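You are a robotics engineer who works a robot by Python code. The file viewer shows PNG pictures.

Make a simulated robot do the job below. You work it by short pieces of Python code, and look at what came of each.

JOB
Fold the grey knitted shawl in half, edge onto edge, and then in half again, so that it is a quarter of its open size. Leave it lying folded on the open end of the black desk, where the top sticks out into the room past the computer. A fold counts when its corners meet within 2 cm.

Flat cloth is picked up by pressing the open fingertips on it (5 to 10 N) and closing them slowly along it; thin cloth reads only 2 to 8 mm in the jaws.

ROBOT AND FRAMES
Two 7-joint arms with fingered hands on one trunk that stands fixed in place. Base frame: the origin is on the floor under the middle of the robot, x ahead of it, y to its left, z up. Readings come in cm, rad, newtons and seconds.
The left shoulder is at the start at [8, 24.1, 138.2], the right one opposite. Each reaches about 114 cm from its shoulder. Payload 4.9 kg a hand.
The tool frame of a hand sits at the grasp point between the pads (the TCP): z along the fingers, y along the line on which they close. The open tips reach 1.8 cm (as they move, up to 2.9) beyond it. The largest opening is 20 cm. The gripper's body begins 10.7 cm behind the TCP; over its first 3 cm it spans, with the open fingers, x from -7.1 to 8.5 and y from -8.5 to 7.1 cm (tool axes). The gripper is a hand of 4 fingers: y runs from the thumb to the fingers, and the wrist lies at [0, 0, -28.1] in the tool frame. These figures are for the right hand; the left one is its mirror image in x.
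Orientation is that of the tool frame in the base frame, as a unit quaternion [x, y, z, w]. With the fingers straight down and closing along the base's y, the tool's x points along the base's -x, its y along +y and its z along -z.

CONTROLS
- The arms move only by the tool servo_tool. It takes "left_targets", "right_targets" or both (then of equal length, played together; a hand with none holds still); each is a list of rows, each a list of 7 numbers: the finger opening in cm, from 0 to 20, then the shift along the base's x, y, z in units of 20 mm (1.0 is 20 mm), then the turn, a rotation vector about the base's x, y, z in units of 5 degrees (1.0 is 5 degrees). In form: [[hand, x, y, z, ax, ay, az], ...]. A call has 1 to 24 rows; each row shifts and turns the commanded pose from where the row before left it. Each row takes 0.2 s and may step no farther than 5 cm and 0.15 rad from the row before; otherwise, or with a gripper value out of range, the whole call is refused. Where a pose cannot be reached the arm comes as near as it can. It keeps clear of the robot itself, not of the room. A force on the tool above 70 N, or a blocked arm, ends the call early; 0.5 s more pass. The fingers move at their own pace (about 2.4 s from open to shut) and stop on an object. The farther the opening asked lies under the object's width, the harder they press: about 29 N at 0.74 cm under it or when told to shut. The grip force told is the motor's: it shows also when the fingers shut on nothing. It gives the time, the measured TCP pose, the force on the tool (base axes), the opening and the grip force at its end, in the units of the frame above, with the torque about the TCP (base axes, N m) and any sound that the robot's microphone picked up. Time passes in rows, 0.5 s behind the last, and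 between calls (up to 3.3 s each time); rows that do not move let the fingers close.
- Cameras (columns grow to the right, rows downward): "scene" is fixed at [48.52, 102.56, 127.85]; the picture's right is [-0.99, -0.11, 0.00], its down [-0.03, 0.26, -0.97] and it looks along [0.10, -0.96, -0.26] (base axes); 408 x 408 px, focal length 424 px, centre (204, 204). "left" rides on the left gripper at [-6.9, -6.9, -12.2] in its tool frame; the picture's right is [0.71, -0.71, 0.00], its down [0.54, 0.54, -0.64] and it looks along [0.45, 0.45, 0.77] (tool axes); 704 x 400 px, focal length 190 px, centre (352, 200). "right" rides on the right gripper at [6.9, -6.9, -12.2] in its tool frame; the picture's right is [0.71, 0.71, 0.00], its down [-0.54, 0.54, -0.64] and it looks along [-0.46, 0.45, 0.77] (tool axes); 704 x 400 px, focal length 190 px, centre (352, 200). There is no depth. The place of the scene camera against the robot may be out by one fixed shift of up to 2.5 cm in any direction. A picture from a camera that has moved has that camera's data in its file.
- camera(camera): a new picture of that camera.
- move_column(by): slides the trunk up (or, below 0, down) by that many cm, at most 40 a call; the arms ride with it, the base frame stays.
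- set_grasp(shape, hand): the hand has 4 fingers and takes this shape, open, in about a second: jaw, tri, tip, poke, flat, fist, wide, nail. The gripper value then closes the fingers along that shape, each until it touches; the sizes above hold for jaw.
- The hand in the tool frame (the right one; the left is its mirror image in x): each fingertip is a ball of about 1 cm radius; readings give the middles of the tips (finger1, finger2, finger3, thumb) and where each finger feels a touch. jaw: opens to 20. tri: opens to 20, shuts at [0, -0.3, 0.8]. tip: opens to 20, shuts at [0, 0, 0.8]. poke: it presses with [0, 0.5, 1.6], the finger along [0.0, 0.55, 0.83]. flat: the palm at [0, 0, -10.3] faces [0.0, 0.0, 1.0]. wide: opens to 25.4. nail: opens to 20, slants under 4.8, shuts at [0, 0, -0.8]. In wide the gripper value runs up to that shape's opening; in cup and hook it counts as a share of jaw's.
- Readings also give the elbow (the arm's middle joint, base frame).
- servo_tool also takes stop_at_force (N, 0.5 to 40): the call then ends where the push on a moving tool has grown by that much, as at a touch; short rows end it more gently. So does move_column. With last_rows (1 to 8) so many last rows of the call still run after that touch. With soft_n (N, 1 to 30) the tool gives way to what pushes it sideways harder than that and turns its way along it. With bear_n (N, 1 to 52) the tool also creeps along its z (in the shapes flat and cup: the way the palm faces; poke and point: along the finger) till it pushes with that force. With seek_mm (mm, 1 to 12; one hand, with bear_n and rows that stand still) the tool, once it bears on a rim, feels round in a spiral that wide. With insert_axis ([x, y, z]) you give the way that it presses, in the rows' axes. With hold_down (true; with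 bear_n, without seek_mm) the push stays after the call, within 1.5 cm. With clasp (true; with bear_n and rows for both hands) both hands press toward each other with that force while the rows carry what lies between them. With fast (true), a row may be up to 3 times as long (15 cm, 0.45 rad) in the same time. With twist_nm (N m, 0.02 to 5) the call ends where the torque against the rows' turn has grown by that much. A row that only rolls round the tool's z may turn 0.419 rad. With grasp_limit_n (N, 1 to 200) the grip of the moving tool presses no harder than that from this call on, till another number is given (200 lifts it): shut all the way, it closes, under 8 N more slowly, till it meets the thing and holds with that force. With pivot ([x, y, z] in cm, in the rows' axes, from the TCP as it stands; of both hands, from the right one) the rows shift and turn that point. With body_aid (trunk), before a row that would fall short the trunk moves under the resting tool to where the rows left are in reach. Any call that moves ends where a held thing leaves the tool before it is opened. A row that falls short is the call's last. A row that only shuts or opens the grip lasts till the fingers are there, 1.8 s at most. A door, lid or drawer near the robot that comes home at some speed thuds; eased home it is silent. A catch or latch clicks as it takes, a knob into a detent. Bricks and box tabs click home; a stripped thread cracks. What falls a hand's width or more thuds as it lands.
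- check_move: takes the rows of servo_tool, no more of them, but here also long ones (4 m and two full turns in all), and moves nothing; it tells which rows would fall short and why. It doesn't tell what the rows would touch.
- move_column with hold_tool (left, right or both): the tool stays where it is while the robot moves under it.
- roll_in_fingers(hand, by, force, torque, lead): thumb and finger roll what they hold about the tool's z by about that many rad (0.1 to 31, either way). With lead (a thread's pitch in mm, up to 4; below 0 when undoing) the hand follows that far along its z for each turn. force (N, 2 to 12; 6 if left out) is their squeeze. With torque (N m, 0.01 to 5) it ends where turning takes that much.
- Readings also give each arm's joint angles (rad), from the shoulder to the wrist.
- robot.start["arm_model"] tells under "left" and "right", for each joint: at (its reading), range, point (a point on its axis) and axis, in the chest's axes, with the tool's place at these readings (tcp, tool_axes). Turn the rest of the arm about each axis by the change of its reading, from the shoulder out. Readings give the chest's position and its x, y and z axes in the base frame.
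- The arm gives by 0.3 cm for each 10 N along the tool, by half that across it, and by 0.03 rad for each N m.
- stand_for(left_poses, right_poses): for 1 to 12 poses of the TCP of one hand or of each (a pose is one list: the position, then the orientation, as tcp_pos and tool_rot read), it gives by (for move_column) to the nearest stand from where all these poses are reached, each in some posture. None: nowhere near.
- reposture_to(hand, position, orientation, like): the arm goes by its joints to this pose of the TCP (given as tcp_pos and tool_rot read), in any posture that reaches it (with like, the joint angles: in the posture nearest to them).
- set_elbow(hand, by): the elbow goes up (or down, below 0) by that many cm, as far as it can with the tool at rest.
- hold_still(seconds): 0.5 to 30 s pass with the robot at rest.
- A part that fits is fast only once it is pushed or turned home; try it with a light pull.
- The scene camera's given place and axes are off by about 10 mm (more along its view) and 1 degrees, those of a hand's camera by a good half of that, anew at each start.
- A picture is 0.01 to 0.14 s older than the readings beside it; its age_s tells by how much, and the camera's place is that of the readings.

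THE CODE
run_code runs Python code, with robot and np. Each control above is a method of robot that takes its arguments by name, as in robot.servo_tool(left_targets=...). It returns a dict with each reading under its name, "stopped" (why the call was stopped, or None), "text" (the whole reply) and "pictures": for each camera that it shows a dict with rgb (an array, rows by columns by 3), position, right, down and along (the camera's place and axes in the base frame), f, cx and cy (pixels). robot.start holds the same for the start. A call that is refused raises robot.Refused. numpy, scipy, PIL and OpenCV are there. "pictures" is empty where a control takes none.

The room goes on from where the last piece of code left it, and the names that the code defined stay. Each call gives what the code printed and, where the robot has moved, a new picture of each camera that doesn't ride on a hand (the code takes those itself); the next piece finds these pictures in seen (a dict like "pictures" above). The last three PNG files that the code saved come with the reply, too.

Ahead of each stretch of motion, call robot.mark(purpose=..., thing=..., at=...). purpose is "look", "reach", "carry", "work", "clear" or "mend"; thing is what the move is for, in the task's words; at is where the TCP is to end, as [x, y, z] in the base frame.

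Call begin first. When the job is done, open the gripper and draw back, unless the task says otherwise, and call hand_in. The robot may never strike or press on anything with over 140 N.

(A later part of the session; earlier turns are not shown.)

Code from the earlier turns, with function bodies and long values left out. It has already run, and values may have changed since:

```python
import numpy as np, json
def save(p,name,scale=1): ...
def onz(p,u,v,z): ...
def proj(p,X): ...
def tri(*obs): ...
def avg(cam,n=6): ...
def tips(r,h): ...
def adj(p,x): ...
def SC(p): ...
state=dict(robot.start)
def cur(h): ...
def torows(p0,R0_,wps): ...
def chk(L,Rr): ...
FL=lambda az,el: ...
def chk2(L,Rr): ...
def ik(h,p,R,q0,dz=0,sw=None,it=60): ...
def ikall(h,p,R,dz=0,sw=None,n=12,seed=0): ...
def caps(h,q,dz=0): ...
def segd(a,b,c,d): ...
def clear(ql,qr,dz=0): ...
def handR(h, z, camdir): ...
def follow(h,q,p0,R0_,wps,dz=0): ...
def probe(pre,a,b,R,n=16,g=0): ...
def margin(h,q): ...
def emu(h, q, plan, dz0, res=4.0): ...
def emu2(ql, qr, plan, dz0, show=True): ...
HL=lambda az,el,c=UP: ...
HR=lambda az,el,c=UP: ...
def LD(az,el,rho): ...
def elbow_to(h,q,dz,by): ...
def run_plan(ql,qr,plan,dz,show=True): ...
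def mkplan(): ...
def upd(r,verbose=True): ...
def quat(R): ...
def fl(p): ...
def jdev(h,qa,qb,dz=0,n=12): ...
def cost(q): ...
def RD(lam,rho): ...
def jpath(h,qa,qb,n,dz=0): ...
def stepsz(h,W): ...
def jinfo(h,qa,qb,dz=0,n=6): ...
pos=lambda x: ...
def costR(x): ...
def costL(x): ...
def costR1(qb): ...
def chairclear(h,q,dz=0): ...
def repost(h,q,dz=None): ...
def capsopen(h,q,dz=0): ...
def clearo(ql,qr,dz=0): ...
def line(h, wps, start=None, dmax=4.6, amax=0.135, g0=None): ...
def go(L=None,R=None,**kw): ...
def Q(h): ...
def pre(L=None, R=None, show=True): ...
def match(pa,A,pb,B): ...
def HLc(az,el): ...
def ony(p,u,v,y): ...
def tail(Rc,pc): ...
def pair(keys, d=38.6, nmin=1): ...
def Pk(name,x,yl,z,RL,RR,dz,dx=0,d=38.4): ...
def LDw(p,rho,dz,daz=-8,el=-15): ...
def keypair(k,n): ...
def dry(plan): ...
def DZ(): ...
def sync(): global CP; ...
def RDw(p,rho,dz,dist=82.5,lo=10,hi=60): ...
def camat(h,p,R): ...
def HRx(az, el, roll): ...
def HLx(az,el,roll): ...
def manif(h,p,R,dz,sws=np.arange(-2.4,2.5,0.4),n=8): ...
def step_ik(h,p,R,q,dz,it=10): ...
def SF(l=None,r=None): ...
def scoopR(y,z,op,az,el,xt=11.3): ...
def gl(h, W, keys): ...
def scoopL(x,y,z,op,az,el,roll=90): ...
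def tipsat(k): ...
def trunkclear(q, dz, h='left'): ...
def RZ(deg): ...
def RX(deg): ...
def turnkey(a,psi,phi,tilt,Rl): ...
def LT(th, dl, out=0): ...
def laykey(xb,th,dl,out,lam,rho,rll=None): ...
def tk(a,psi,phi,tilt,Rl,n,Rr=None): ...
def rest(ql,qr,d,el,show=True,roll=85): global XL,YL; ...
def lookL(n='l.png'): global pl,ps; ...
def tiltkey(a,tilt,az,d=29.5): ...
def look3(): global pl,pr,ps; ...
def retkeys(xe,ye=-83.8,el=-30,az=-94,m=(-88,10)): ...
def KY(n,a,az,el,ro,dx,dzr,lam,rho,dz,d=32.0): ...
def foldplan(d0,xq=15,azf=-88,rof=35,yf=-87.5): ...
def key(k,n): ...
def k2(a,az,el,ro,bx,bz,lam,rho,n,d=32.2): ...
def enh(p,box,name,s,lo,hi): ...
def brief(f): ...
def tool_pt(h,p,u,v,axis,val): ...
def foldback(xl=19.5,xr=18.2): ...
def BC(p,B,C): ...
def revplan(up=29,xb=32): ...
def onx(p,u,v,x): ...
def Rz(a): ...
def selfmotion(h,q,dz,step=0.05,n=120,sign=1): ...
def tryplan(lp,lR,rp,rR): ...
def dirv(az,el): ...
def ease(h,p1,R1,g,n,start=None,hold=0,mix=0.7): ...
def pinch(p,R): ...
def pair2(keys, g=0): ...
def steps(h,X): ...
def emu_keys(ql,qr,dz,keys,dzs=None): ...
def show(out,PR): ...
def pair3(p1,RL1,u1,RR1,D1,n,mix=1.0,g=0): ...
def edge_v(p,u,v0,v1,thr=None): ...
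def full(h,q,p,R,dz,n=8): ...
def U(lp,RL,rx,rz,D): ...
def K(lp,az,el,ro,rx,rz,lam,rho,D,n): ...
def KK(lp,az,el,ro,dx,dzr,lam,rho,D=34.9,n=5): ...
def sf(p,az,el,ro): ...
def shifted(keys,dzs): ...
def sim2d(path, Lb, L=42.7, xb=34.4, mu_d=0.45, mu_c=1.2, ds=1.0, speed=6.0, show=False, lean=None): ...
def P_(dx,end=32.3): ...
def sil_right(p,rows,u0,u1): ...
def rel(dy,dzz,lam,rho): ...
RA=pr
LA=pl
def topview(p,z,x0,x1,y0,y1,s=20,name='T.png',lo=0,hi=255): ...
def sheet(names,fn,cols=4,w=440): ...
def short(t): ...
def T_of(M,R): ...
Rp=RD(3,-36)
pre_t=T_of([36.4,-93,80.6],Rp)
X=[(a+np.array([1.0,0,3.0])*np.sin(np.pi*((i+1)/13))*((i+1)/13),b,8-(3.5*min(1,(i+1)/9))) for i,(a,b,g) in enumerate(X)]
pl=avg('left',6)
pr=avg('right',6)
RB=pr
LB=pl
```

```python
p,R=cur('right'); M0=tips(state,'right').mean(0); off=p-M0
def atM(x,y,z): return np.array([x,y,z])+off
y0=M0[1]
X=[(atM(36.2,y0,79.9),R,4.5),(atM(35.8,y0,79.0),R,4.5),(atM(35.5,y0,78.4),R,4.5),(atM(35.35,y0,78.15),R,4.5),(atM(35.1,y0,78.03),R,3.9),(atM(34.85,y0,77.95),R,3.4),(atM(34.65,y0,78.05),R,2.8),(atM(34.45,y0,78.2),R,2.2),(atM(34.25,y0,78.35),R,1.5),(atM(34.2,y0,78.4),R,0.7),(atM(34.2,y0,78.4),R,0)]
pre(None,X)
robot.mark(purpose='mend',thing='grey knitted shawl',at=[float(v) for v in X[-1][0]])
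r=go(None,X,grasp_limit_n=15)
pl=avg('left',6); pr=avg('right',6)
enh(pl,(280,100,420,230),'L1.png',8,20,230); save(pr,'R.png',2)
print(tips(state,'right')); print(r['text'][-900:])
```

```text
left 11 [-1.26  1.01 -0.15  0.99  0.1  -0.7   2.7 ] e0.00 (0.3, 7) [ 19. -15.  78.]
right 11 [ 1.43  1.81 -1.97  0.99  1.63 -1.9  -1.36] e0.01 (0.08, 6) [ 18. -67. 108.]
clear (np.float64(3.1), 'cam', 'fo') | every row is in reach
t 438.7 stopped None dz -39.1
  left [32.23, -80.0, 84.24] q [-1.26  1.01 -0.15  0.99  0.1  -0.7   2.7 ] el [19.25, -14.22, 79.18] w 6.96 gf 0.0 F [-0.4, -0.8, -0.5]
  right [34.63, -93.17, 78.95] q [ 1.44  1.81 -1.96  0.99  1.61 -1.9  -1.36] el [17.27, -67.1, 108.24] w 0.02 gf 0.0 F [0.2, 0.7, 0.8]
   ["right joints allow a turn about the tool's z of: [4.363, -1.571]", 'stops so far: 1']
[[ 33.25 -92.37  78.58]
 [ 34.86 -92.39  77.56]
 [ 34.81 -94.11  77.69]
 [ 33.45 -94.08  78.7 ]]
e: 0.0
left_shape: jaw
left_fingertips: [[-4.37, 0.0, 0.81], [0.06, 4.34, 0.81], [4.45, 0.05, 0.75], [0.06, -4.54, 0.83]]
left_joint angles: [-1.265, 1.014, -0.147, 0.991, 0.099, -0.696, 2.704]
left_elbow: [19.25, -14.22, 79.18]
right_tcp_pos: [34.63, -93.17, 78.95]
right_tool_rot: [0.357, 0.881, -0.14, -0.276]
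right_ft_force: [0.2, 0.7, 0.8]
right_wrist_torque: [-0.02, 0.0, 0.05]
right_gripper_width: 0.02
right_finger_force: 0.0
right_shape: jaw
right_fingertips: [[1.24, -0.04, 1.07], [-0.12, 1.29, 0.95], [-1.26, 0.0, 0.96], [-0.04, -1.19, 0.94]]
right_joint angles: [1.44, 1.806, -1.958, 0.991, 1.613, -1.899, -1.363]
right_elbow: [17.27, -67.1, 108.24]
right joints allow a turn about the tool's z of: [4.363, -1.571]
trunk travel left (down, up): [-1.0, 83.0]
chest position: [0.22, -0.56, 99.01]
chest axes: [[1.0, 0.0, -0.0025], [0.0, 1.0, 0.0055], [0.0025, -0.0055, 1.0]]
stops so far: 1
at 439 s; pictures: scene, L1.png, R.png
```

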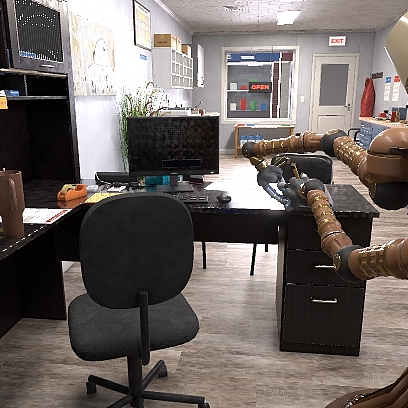

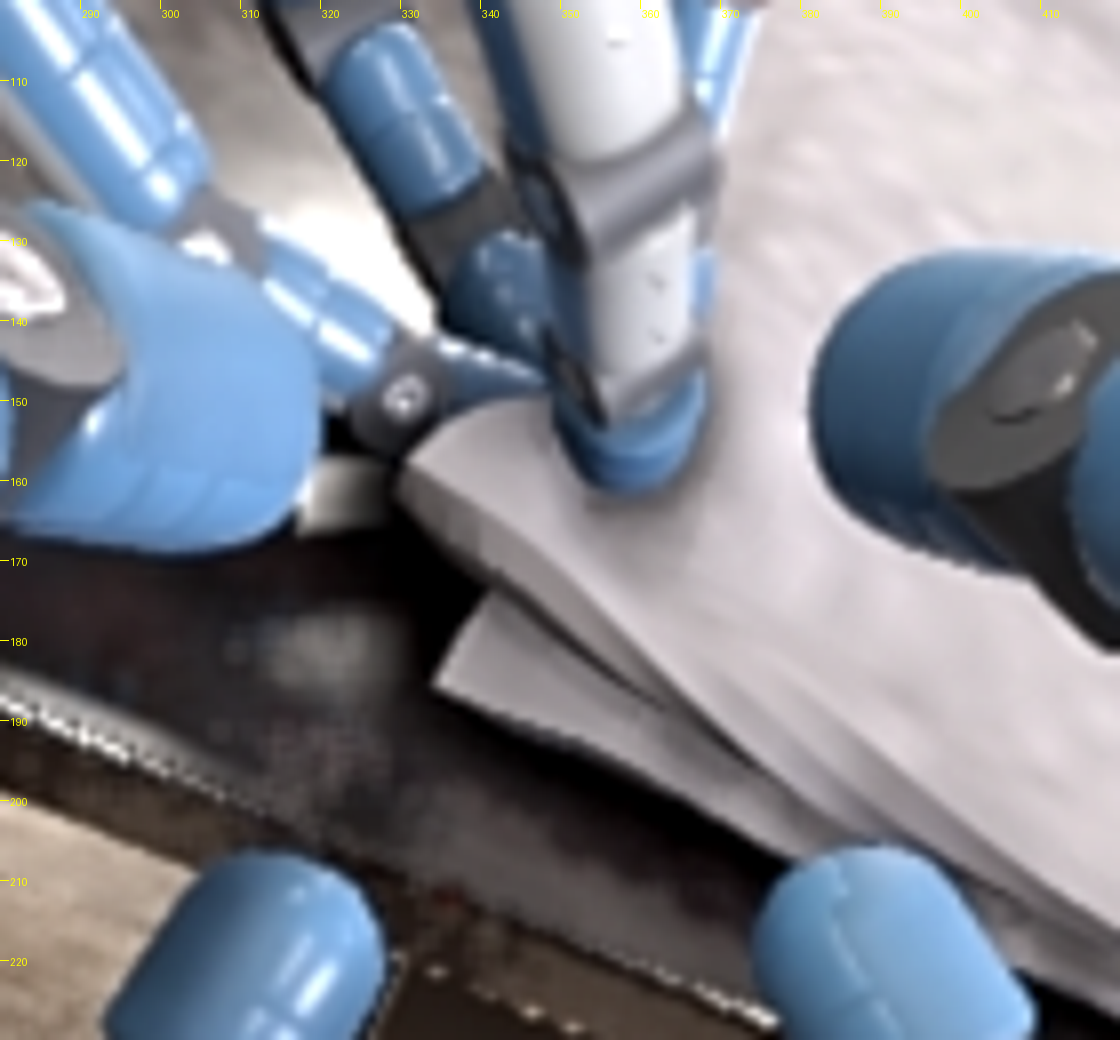

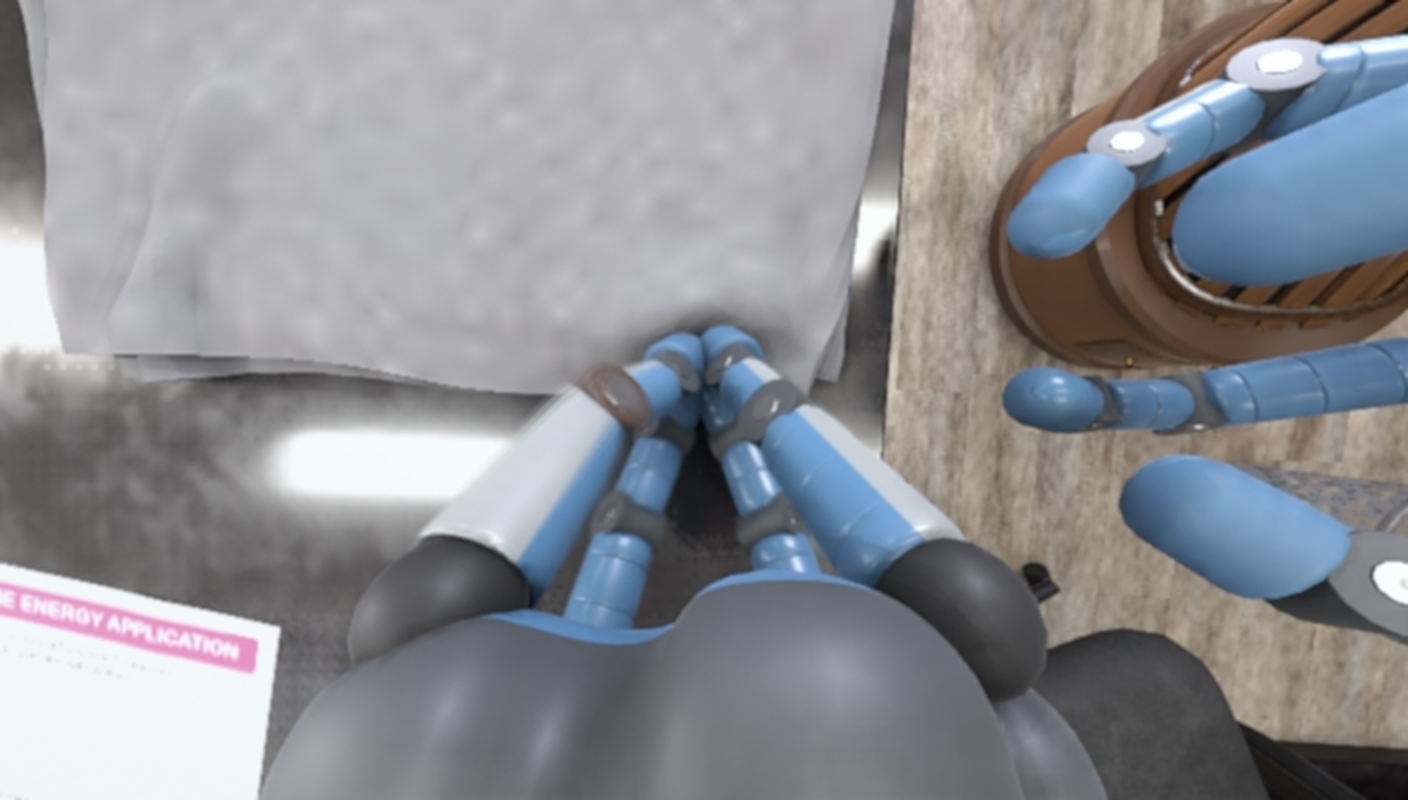

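```python
p,R=cur('right')
X=[(p,R,0)]+ease('right',p+np.array([-0.2,1.2,2.0]),R,0,4)
robot.mark(purpose='mend',thing='grey knitted shawl',at=[float(v) for v in X[-1][0]])
r=go(None,X,grasp_limit_n=15)
pl=avg('left',6); pr=avg('right',6)
enh(pl,(280,100,420,230),'L1.png',8,20,230); save(pr,'R.png',2)
print(tips(state,'right'))
```

```text
t 440.3 stopped None dz -38.8
  left [32.23, -79.98, 84.26] q [-1.26  1.01 -0.15  0.99  0.1  -0.7   2.7 ] el [19.38, -14.26, 79.23] w 6.96 gf 0.0 F [0.0, 0.6, 0.2]
  right [34.34, -91.72, 80.83] q [ 1.46  1.84 -1.95  1.06  1.64 -1.91 -1.33] el [16.46, -66.94, 109.76] w 0.02 gf 15.1 F [-0.4, 0.0, -0.5]
   ["right joints allow a turn about the tool's z of: [4.363, -1.571]", 'stops so far: 1']
[[ 32.84 -91.22  80.3 ]
 [ 34.24 -91.21  79.31]
 [ 34.18 -92.45  79.51]
 [ 33.28 -92.36  80.35]]
at 441 s; pictures: scene, L1.png, R.png
```

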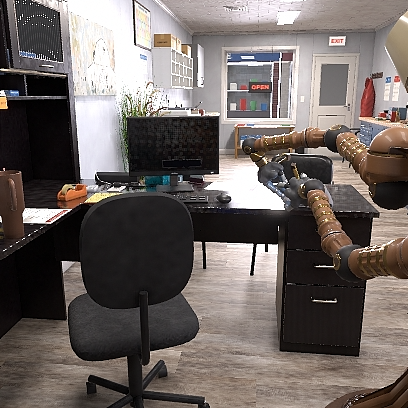

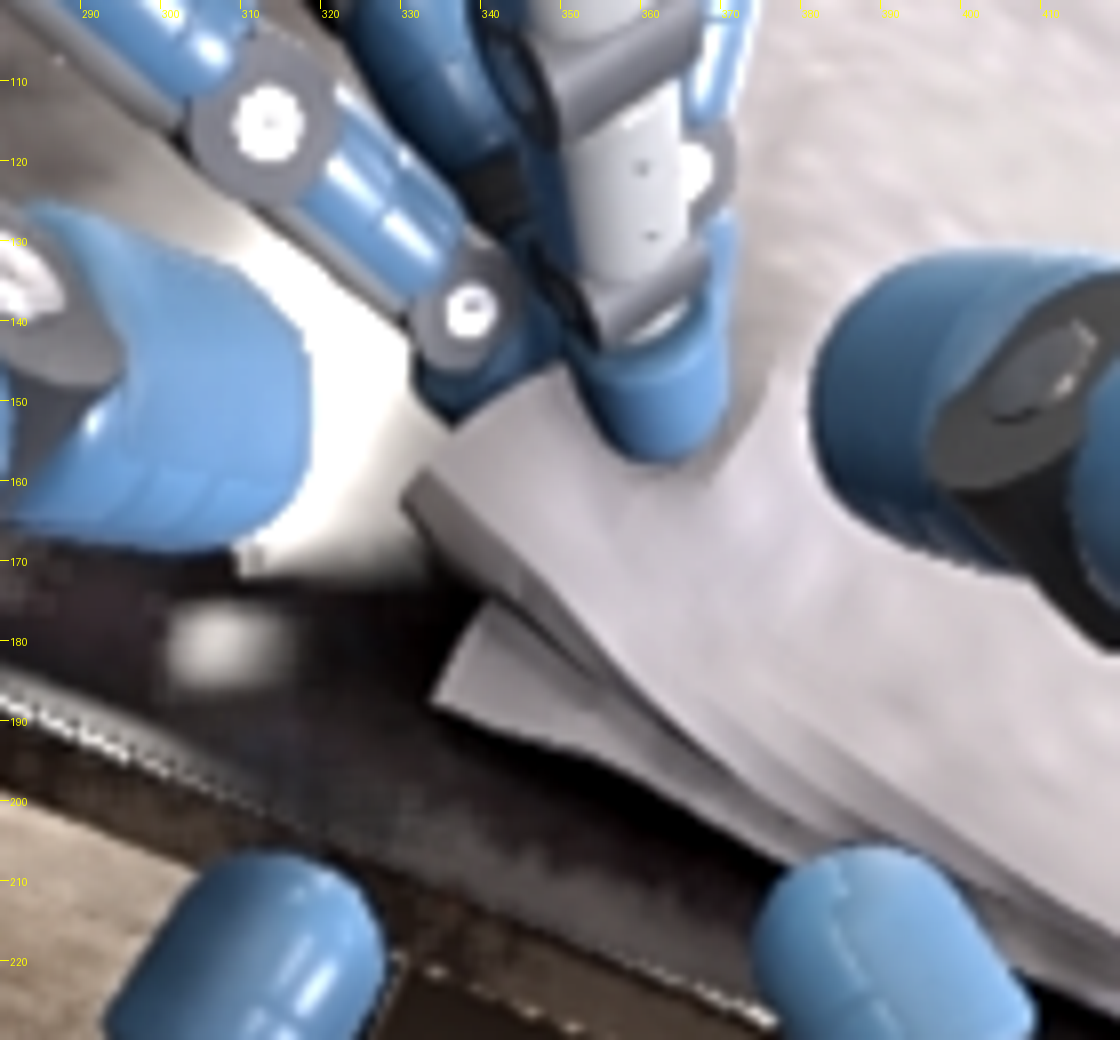

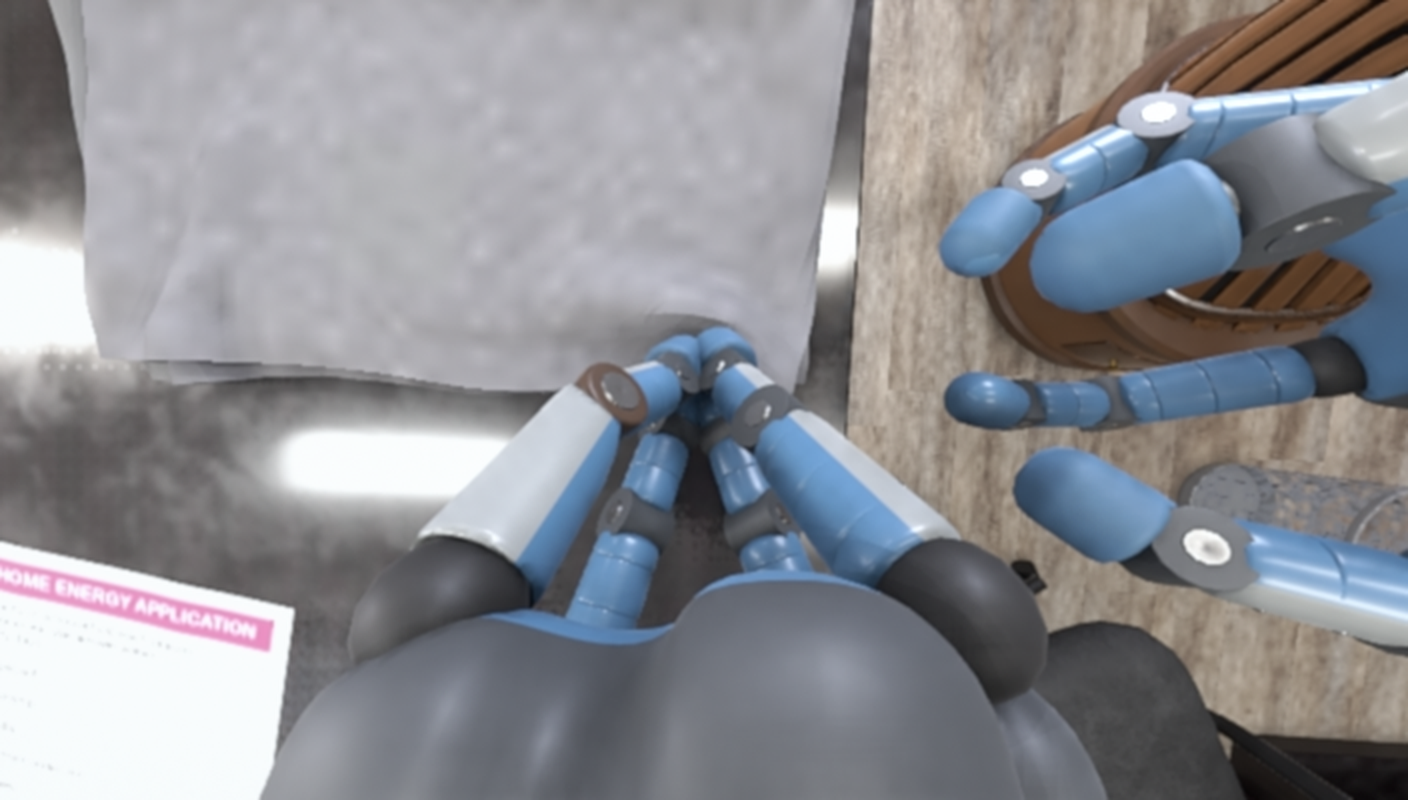

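```python
enh(pr,(30,130,160,210),'R1.png',10,30,230)
enh(pl,(355,55,435,135),'L1.png',12,40,230)
print('Q',onz(pl,333.7,187.3,76.2).round(2),'was',onz(LB,333.5,186,76.2).round(2))
```

```text
Q [ 34.24 -86.4   76.2 ] was [ 34.34 -86.6   76.2 ]
at 441 s; pictures: R1.png, L1.png
```

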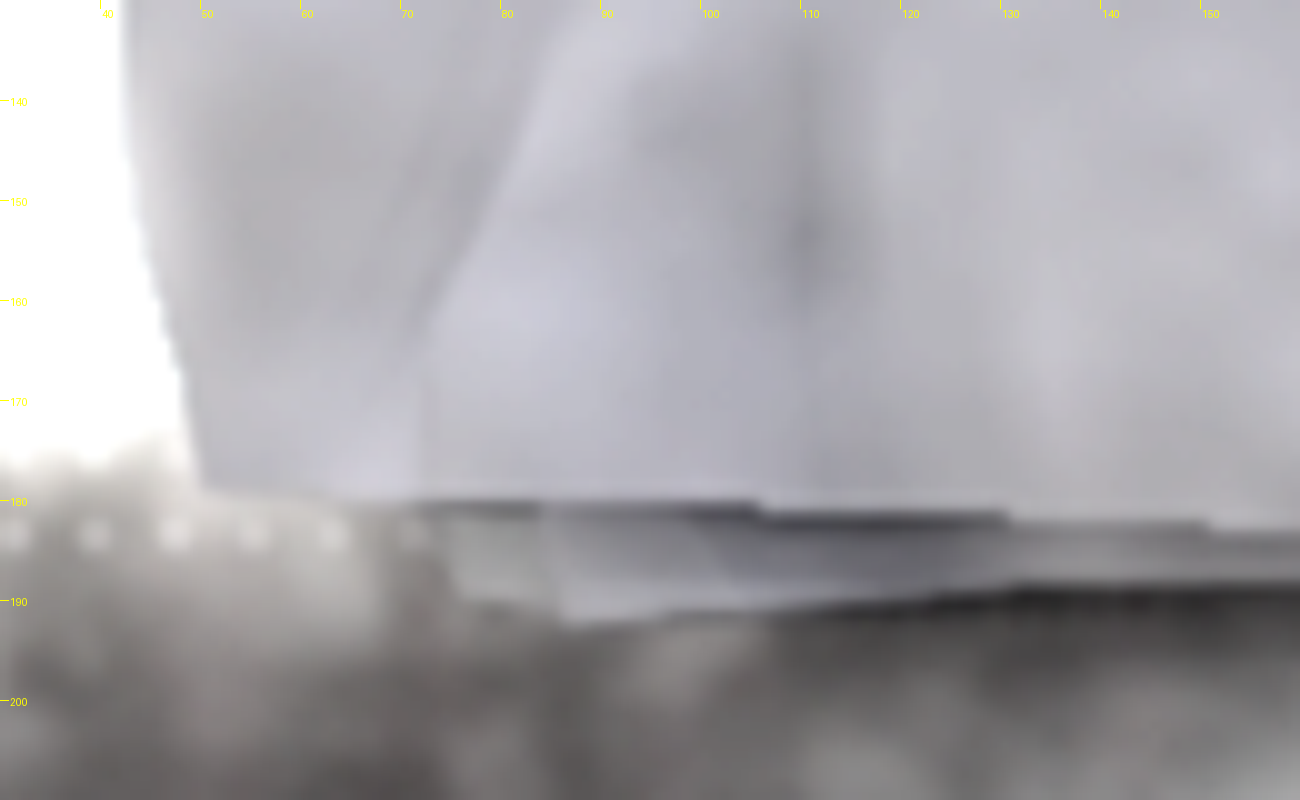

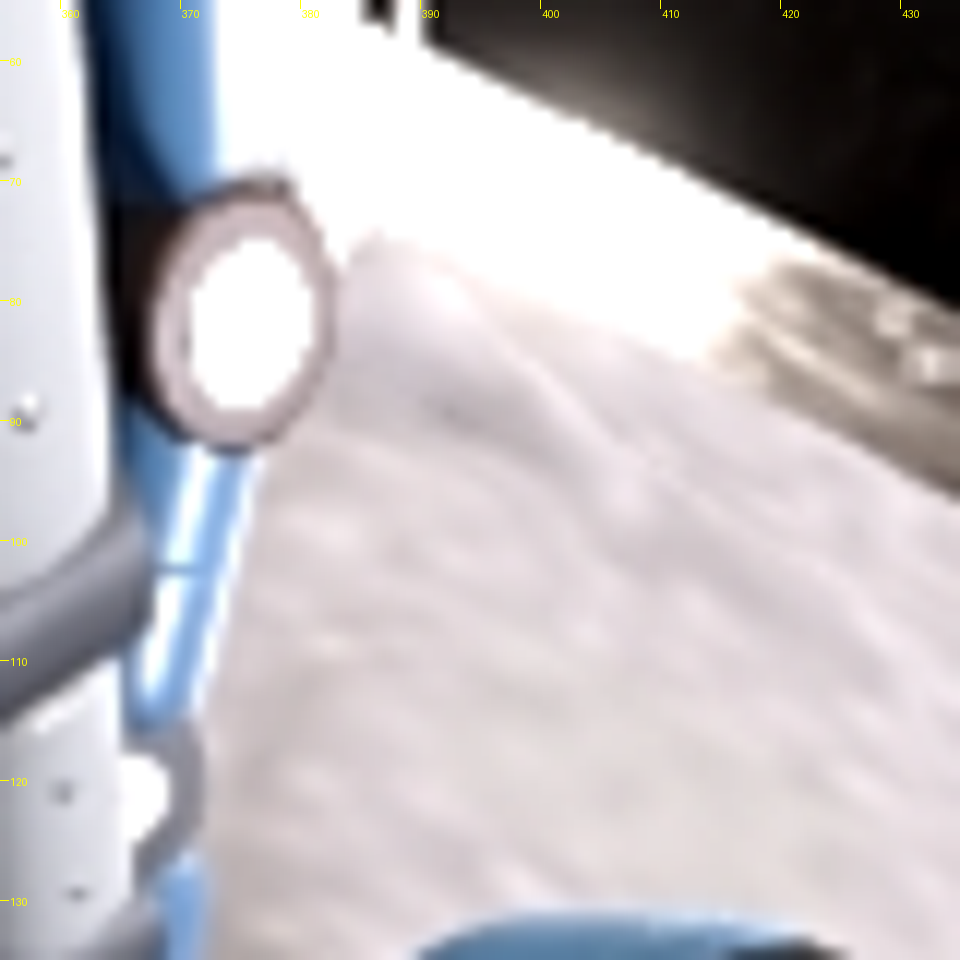

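```python
R2=RD(5,-33); t2=T_of([30.8,-90.4,84.8],R2)-0.25*R2[:,2]
X=ease('right',t2,R2,0,7)
pre(None,X)
robot.mark(purpose='mend',thing='grey knitted shawl',at=[float(v) for v in t2])
r=go(None,X)
pl=avg('left',6); pr=avg('right',6)
enh(pl,(280,80,440,230),'L1.png',7,20,230); save(pr,'R.png',2); save(pl,'L.png',2)
print(tips(state,'right'))
```

```text
left 7 [-1.26  1.01 -0.15  0.99  0.1  -0.7   2.7 ] e0.00 (0.3, 7) [ 19. -15.  79.]
right 7 [ 1.59  1.94 -1.88  1.24  1.69 -1.9  -1.28] e0.02 (0.09, 6) [ 11. -67. 114.]
clear (np.float64(3.2), 'fing', 'fing') | every row is in reach
t 445.6 stopped None dz -38.6
  left [32.22, -80.01, 84.21] q [-1.26  1.01 -0.15  0.99  0.1  -0.69  2.7 ] el [19.5, -14.4, 79.34] w 6.96 gf 0.1 F [0.9, -0.6, -0.1]
  right [31.36, -90.35, 85.65] q [ 1.59  1.94 -1.88  1.23  1.69 -1.9  -1.29] el [10.97, -66.54, 114.19] w 0.02 gf 14.7 F [-0.5, -0.3, -0.3]
   ["right joints allow a turn about the tool's z of: [4.363, -1.571]", 'stops so far: 1']
[[ 29.89 -89.88  85.03]
 [ 31.34 -89.88  84.11]
 [ 31.28 -91.12  84.34]
 [ 30.33 -91.01  85.13]]
at 446 s; pictures: scene, L1.png, R.png, L.png
```

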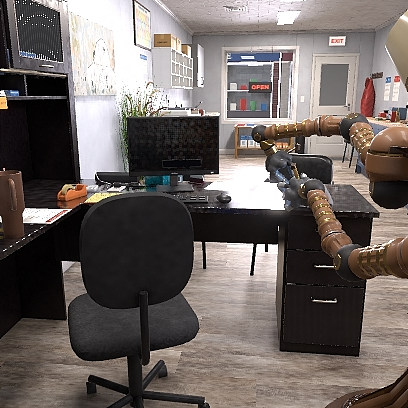

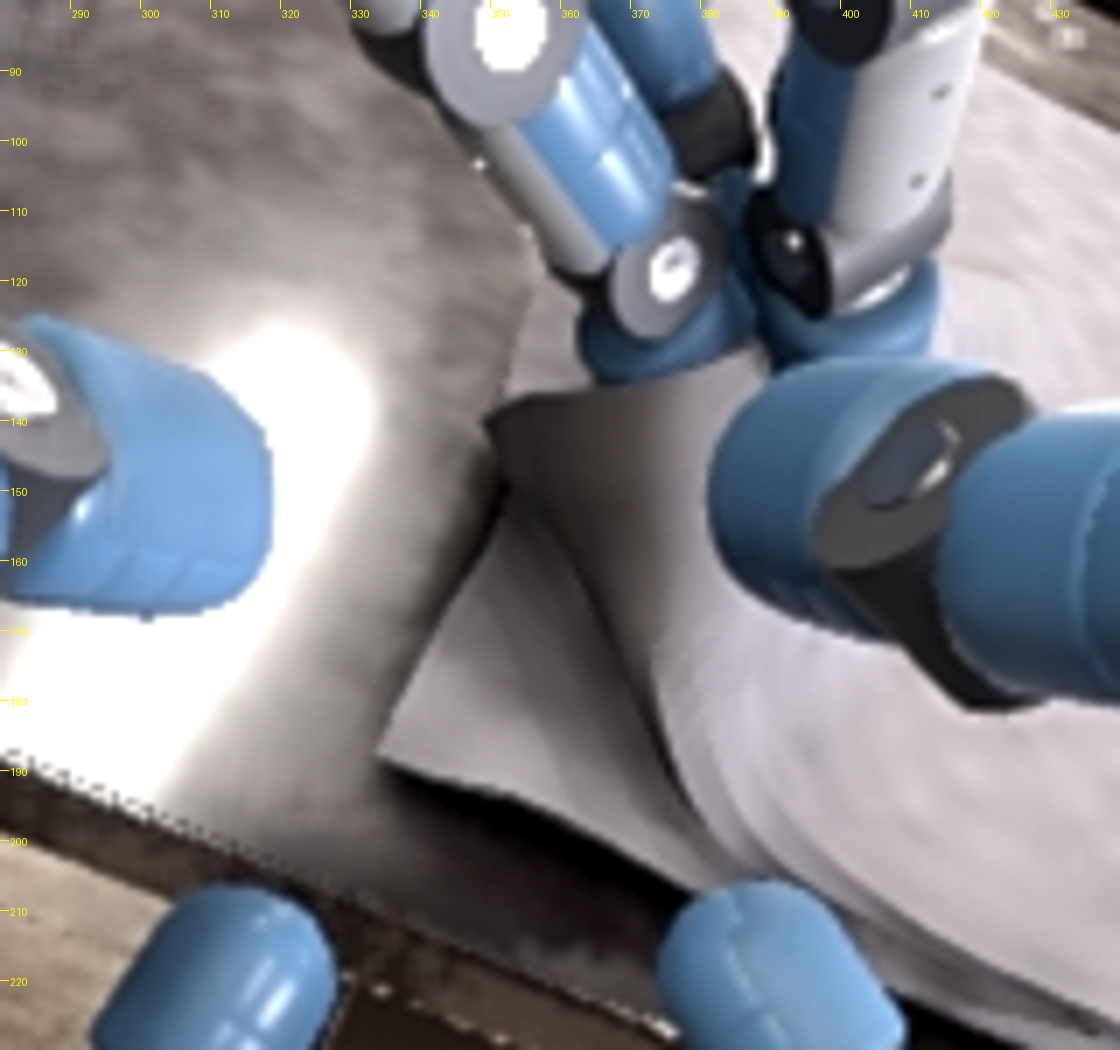

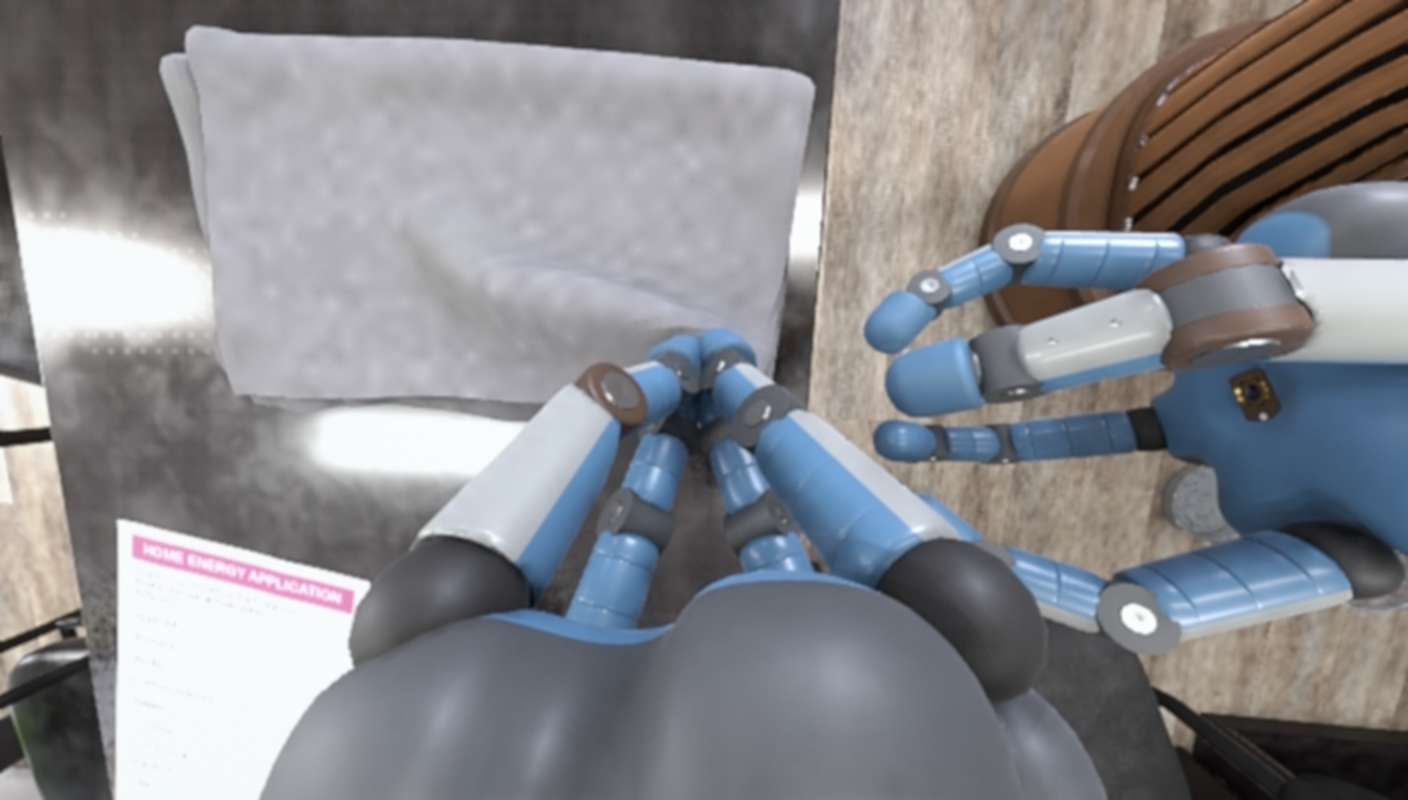

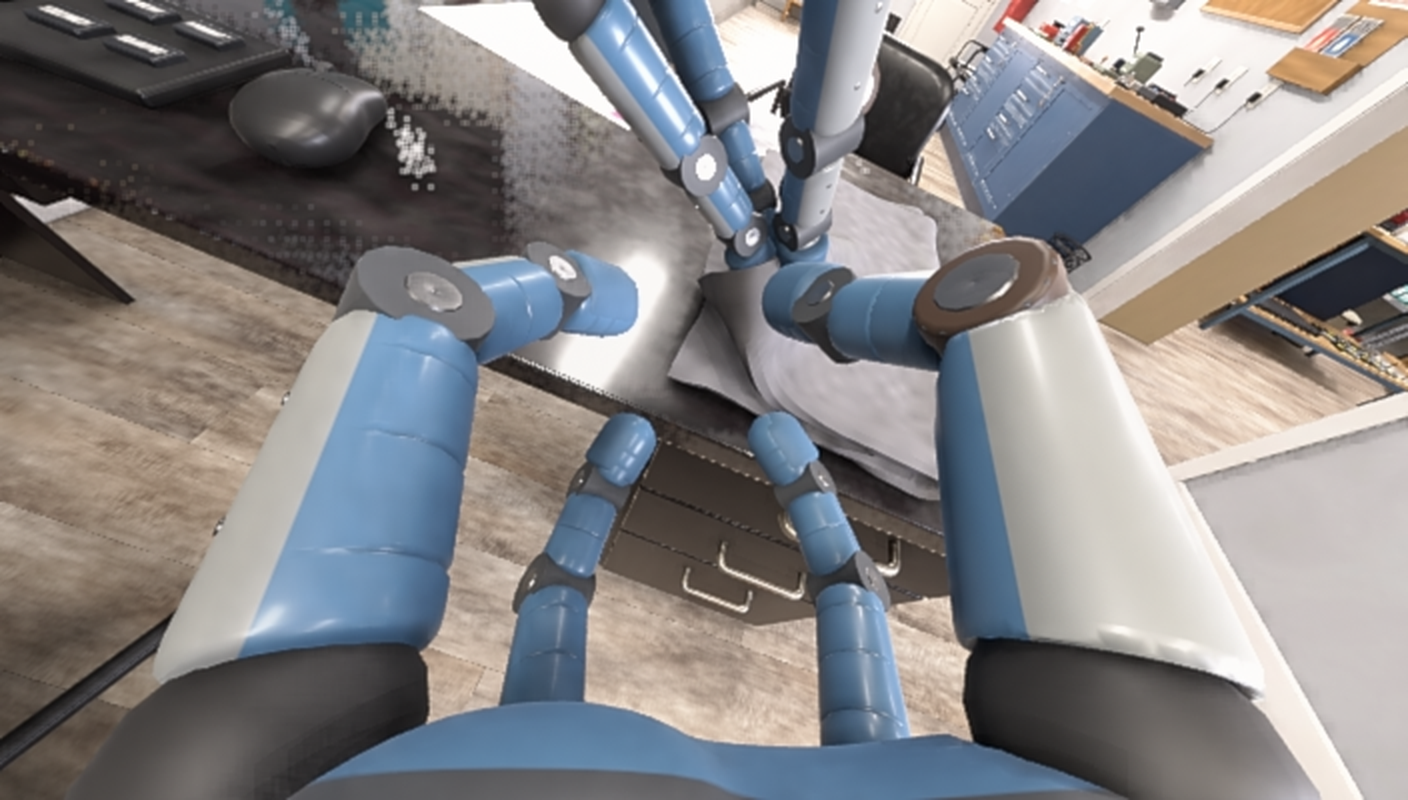

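```python
RC=pr; LC=pl
enh(pr,(95,160,205,220),'R1.png',12,30,230)
enh(pr,(340,140,440,240),'R2.png',9,30,230)
topview(pr,77.5,6,42,-131,-81,20,'T.png',20,230);
for nm,(u,v) in dict(T4=(117,197),T3=(126,202),foldin=(80,30),foldout=(93,16),foldnear=(405,38)).items(): print(nm,[onz(pr,u,v,z).round(1) for z in (76.6,77.4,78)])
print('P by left',[ony(pl,349,140,y).round(1) for y in (-85,-86,-87,-88,-89)])
print('pinch in left',proj(pl,tips(state,'right').mean(0)))
```

```text
T4 [array([  34.2, -124.8,   76.6]), array([  34.1, -123.6,   77.4]), array([  34. , -122.8,   78. ])]
T3 [array([  34.9, -123.4,   76.6]), array([  34.7, -122.3,   77.4]), array([  34.6, -121.5,   78. ])]
foldin [array([  12.5, -127.4,   76.6]), array([  13.1, -126.2,   77.4]), array([  13.5, -125.2,   78. ])]
foldout [array([  10.9, -125.3,   76.6]), array([  11.5, -124.1,   77.4]), array([  11.9, -123.3,   78. ])]
foldnear [array([ 13.5, -85.6,  76.6]), array([ 14.1, -85.7,  77.4]), array([ 14.5, -85.8,  78. ])]
P by left [array([ 34.4, -85. ,  85.4]), array([ 34.5, -86. ,  84.6]), array([ 34.5, -87. ,  83.8]), array([ 34.6, -88. ,  83.1]), array([ 34.7, -89. ,  82.3])]
pinch in left [390.17 131.29]
at 446 s; pictures: R1.png, R2.png, T.png
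```

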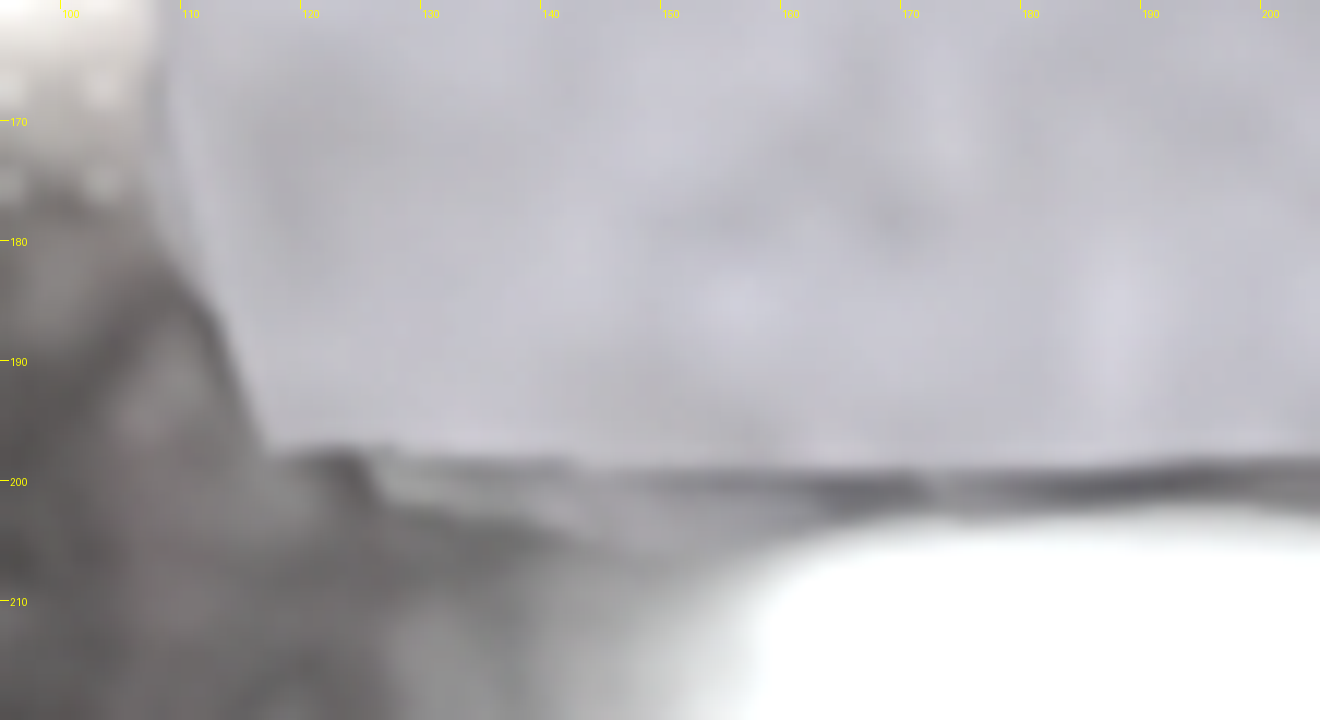

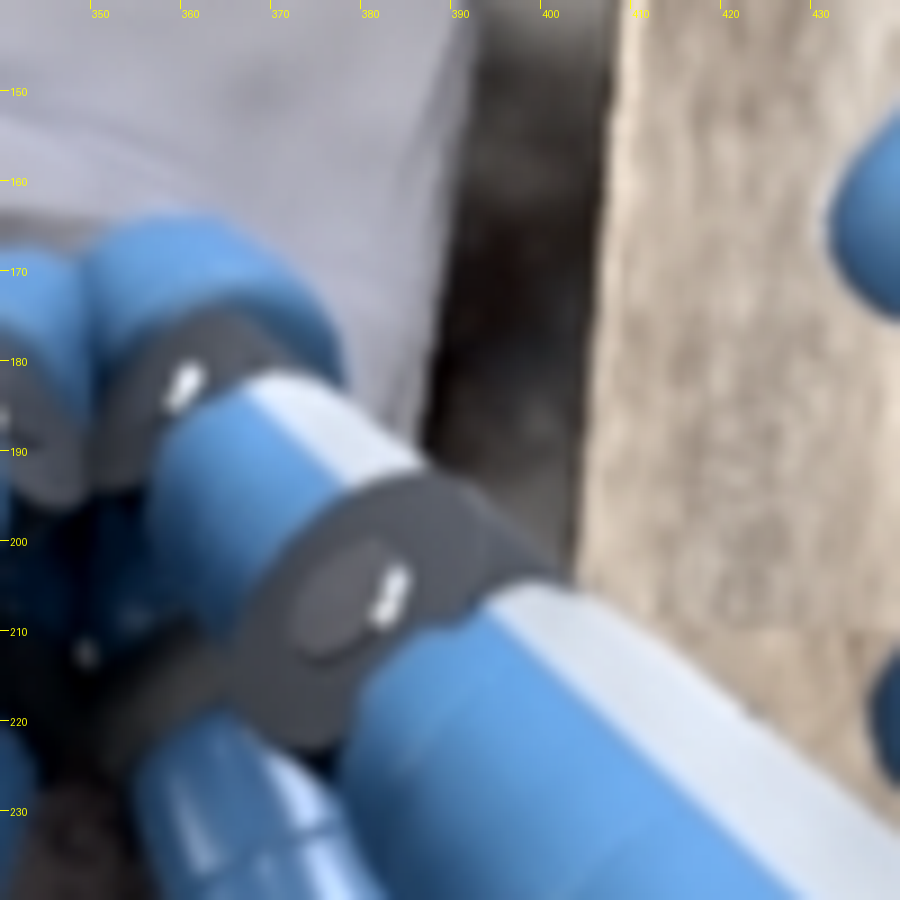

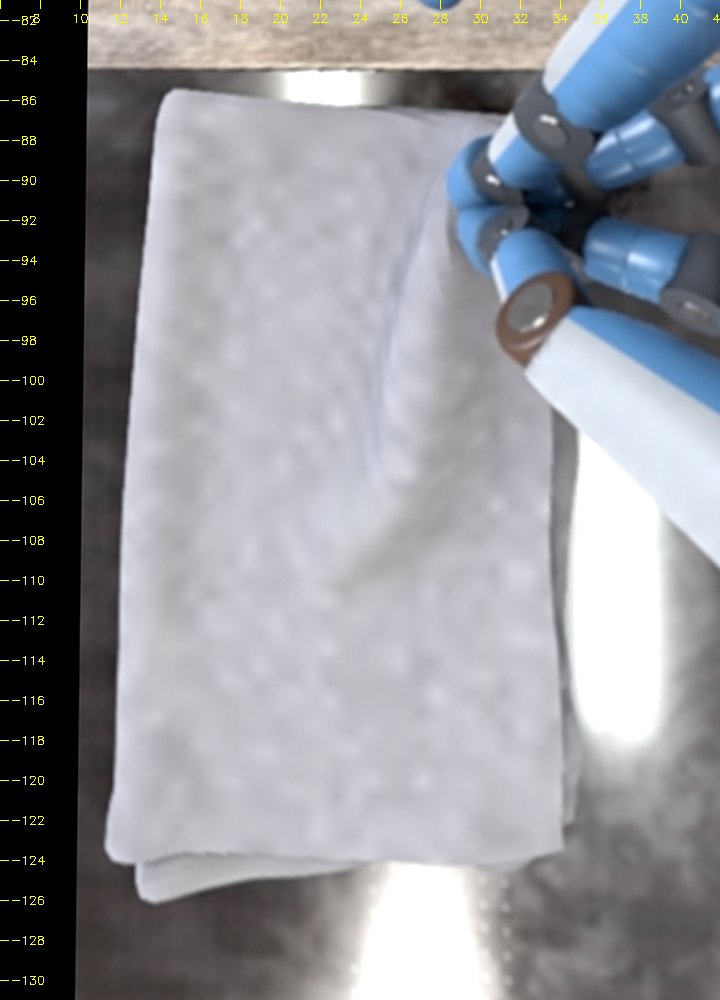

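```python
p,R=cur('right')
t2=p+np.array([-2.3,1.8,-0.2])
X=ease('right',t2,R,0,5)
pre(None,X)
robot.mark(purpose='mend',thing='grey knitted shawl',at=[float(v) for v in t2])
r=go(None,X)
pl=avg('left',6); pr=avg('right',6)
enh(pl,(300,90,440,230),'L1.png',8,20,230); save(pr,'R.png',2)
topview(pr,77.5,6,42,-131,-81,20,'T.png',20,230);
print(tips(state,'right'))
```

```text
left 5 [-1.26  1.01 -0.15  0.99  0.1  -0.69  2.7 ] e0.00 (0.3, 7) [ 19. -15.  79.]
right 5 [ 1.66  1.96 -1.86  1.35  1.71 -1.89 -1.23] e0.01 (0.11, 6) [  8. -67. 115.]
clear (np.float64(1.6), 'fing', 'fing') | every row is in reach
t 448.3 stopped None dz -38.6
  left [32.24, -80.01, 84.23] q [-1.26  1.01 -0.15  0.99  0.1  -0.69  2.7 ] el [19.27, -14.18, 79.31] w 6.96 gf 0.0 F [0.5, -0.2, 0.3]
  right [29.17, -88.63, 85.61] q [ 1.67  1.96 -1.85  1.36  1.7  -1.88 -1.23] el [7.97, -66.37, 115.27] w 0.02 gf 14.8 F [1.1, -0.5, -0.7]
   ["right joints allow a turn about the tool's z of: [4.189, -1.745]", 'stops so far: 1']
[[ 27.7  -88.16  84.99]
 [ 29.14 -88.17  84.07]
 [ 29.08 -89.4   84.31]
 [ 28.14 -89.29  85.1 ]]
at 448 s; pictures: scene, L1.png, R.png, T.png
```

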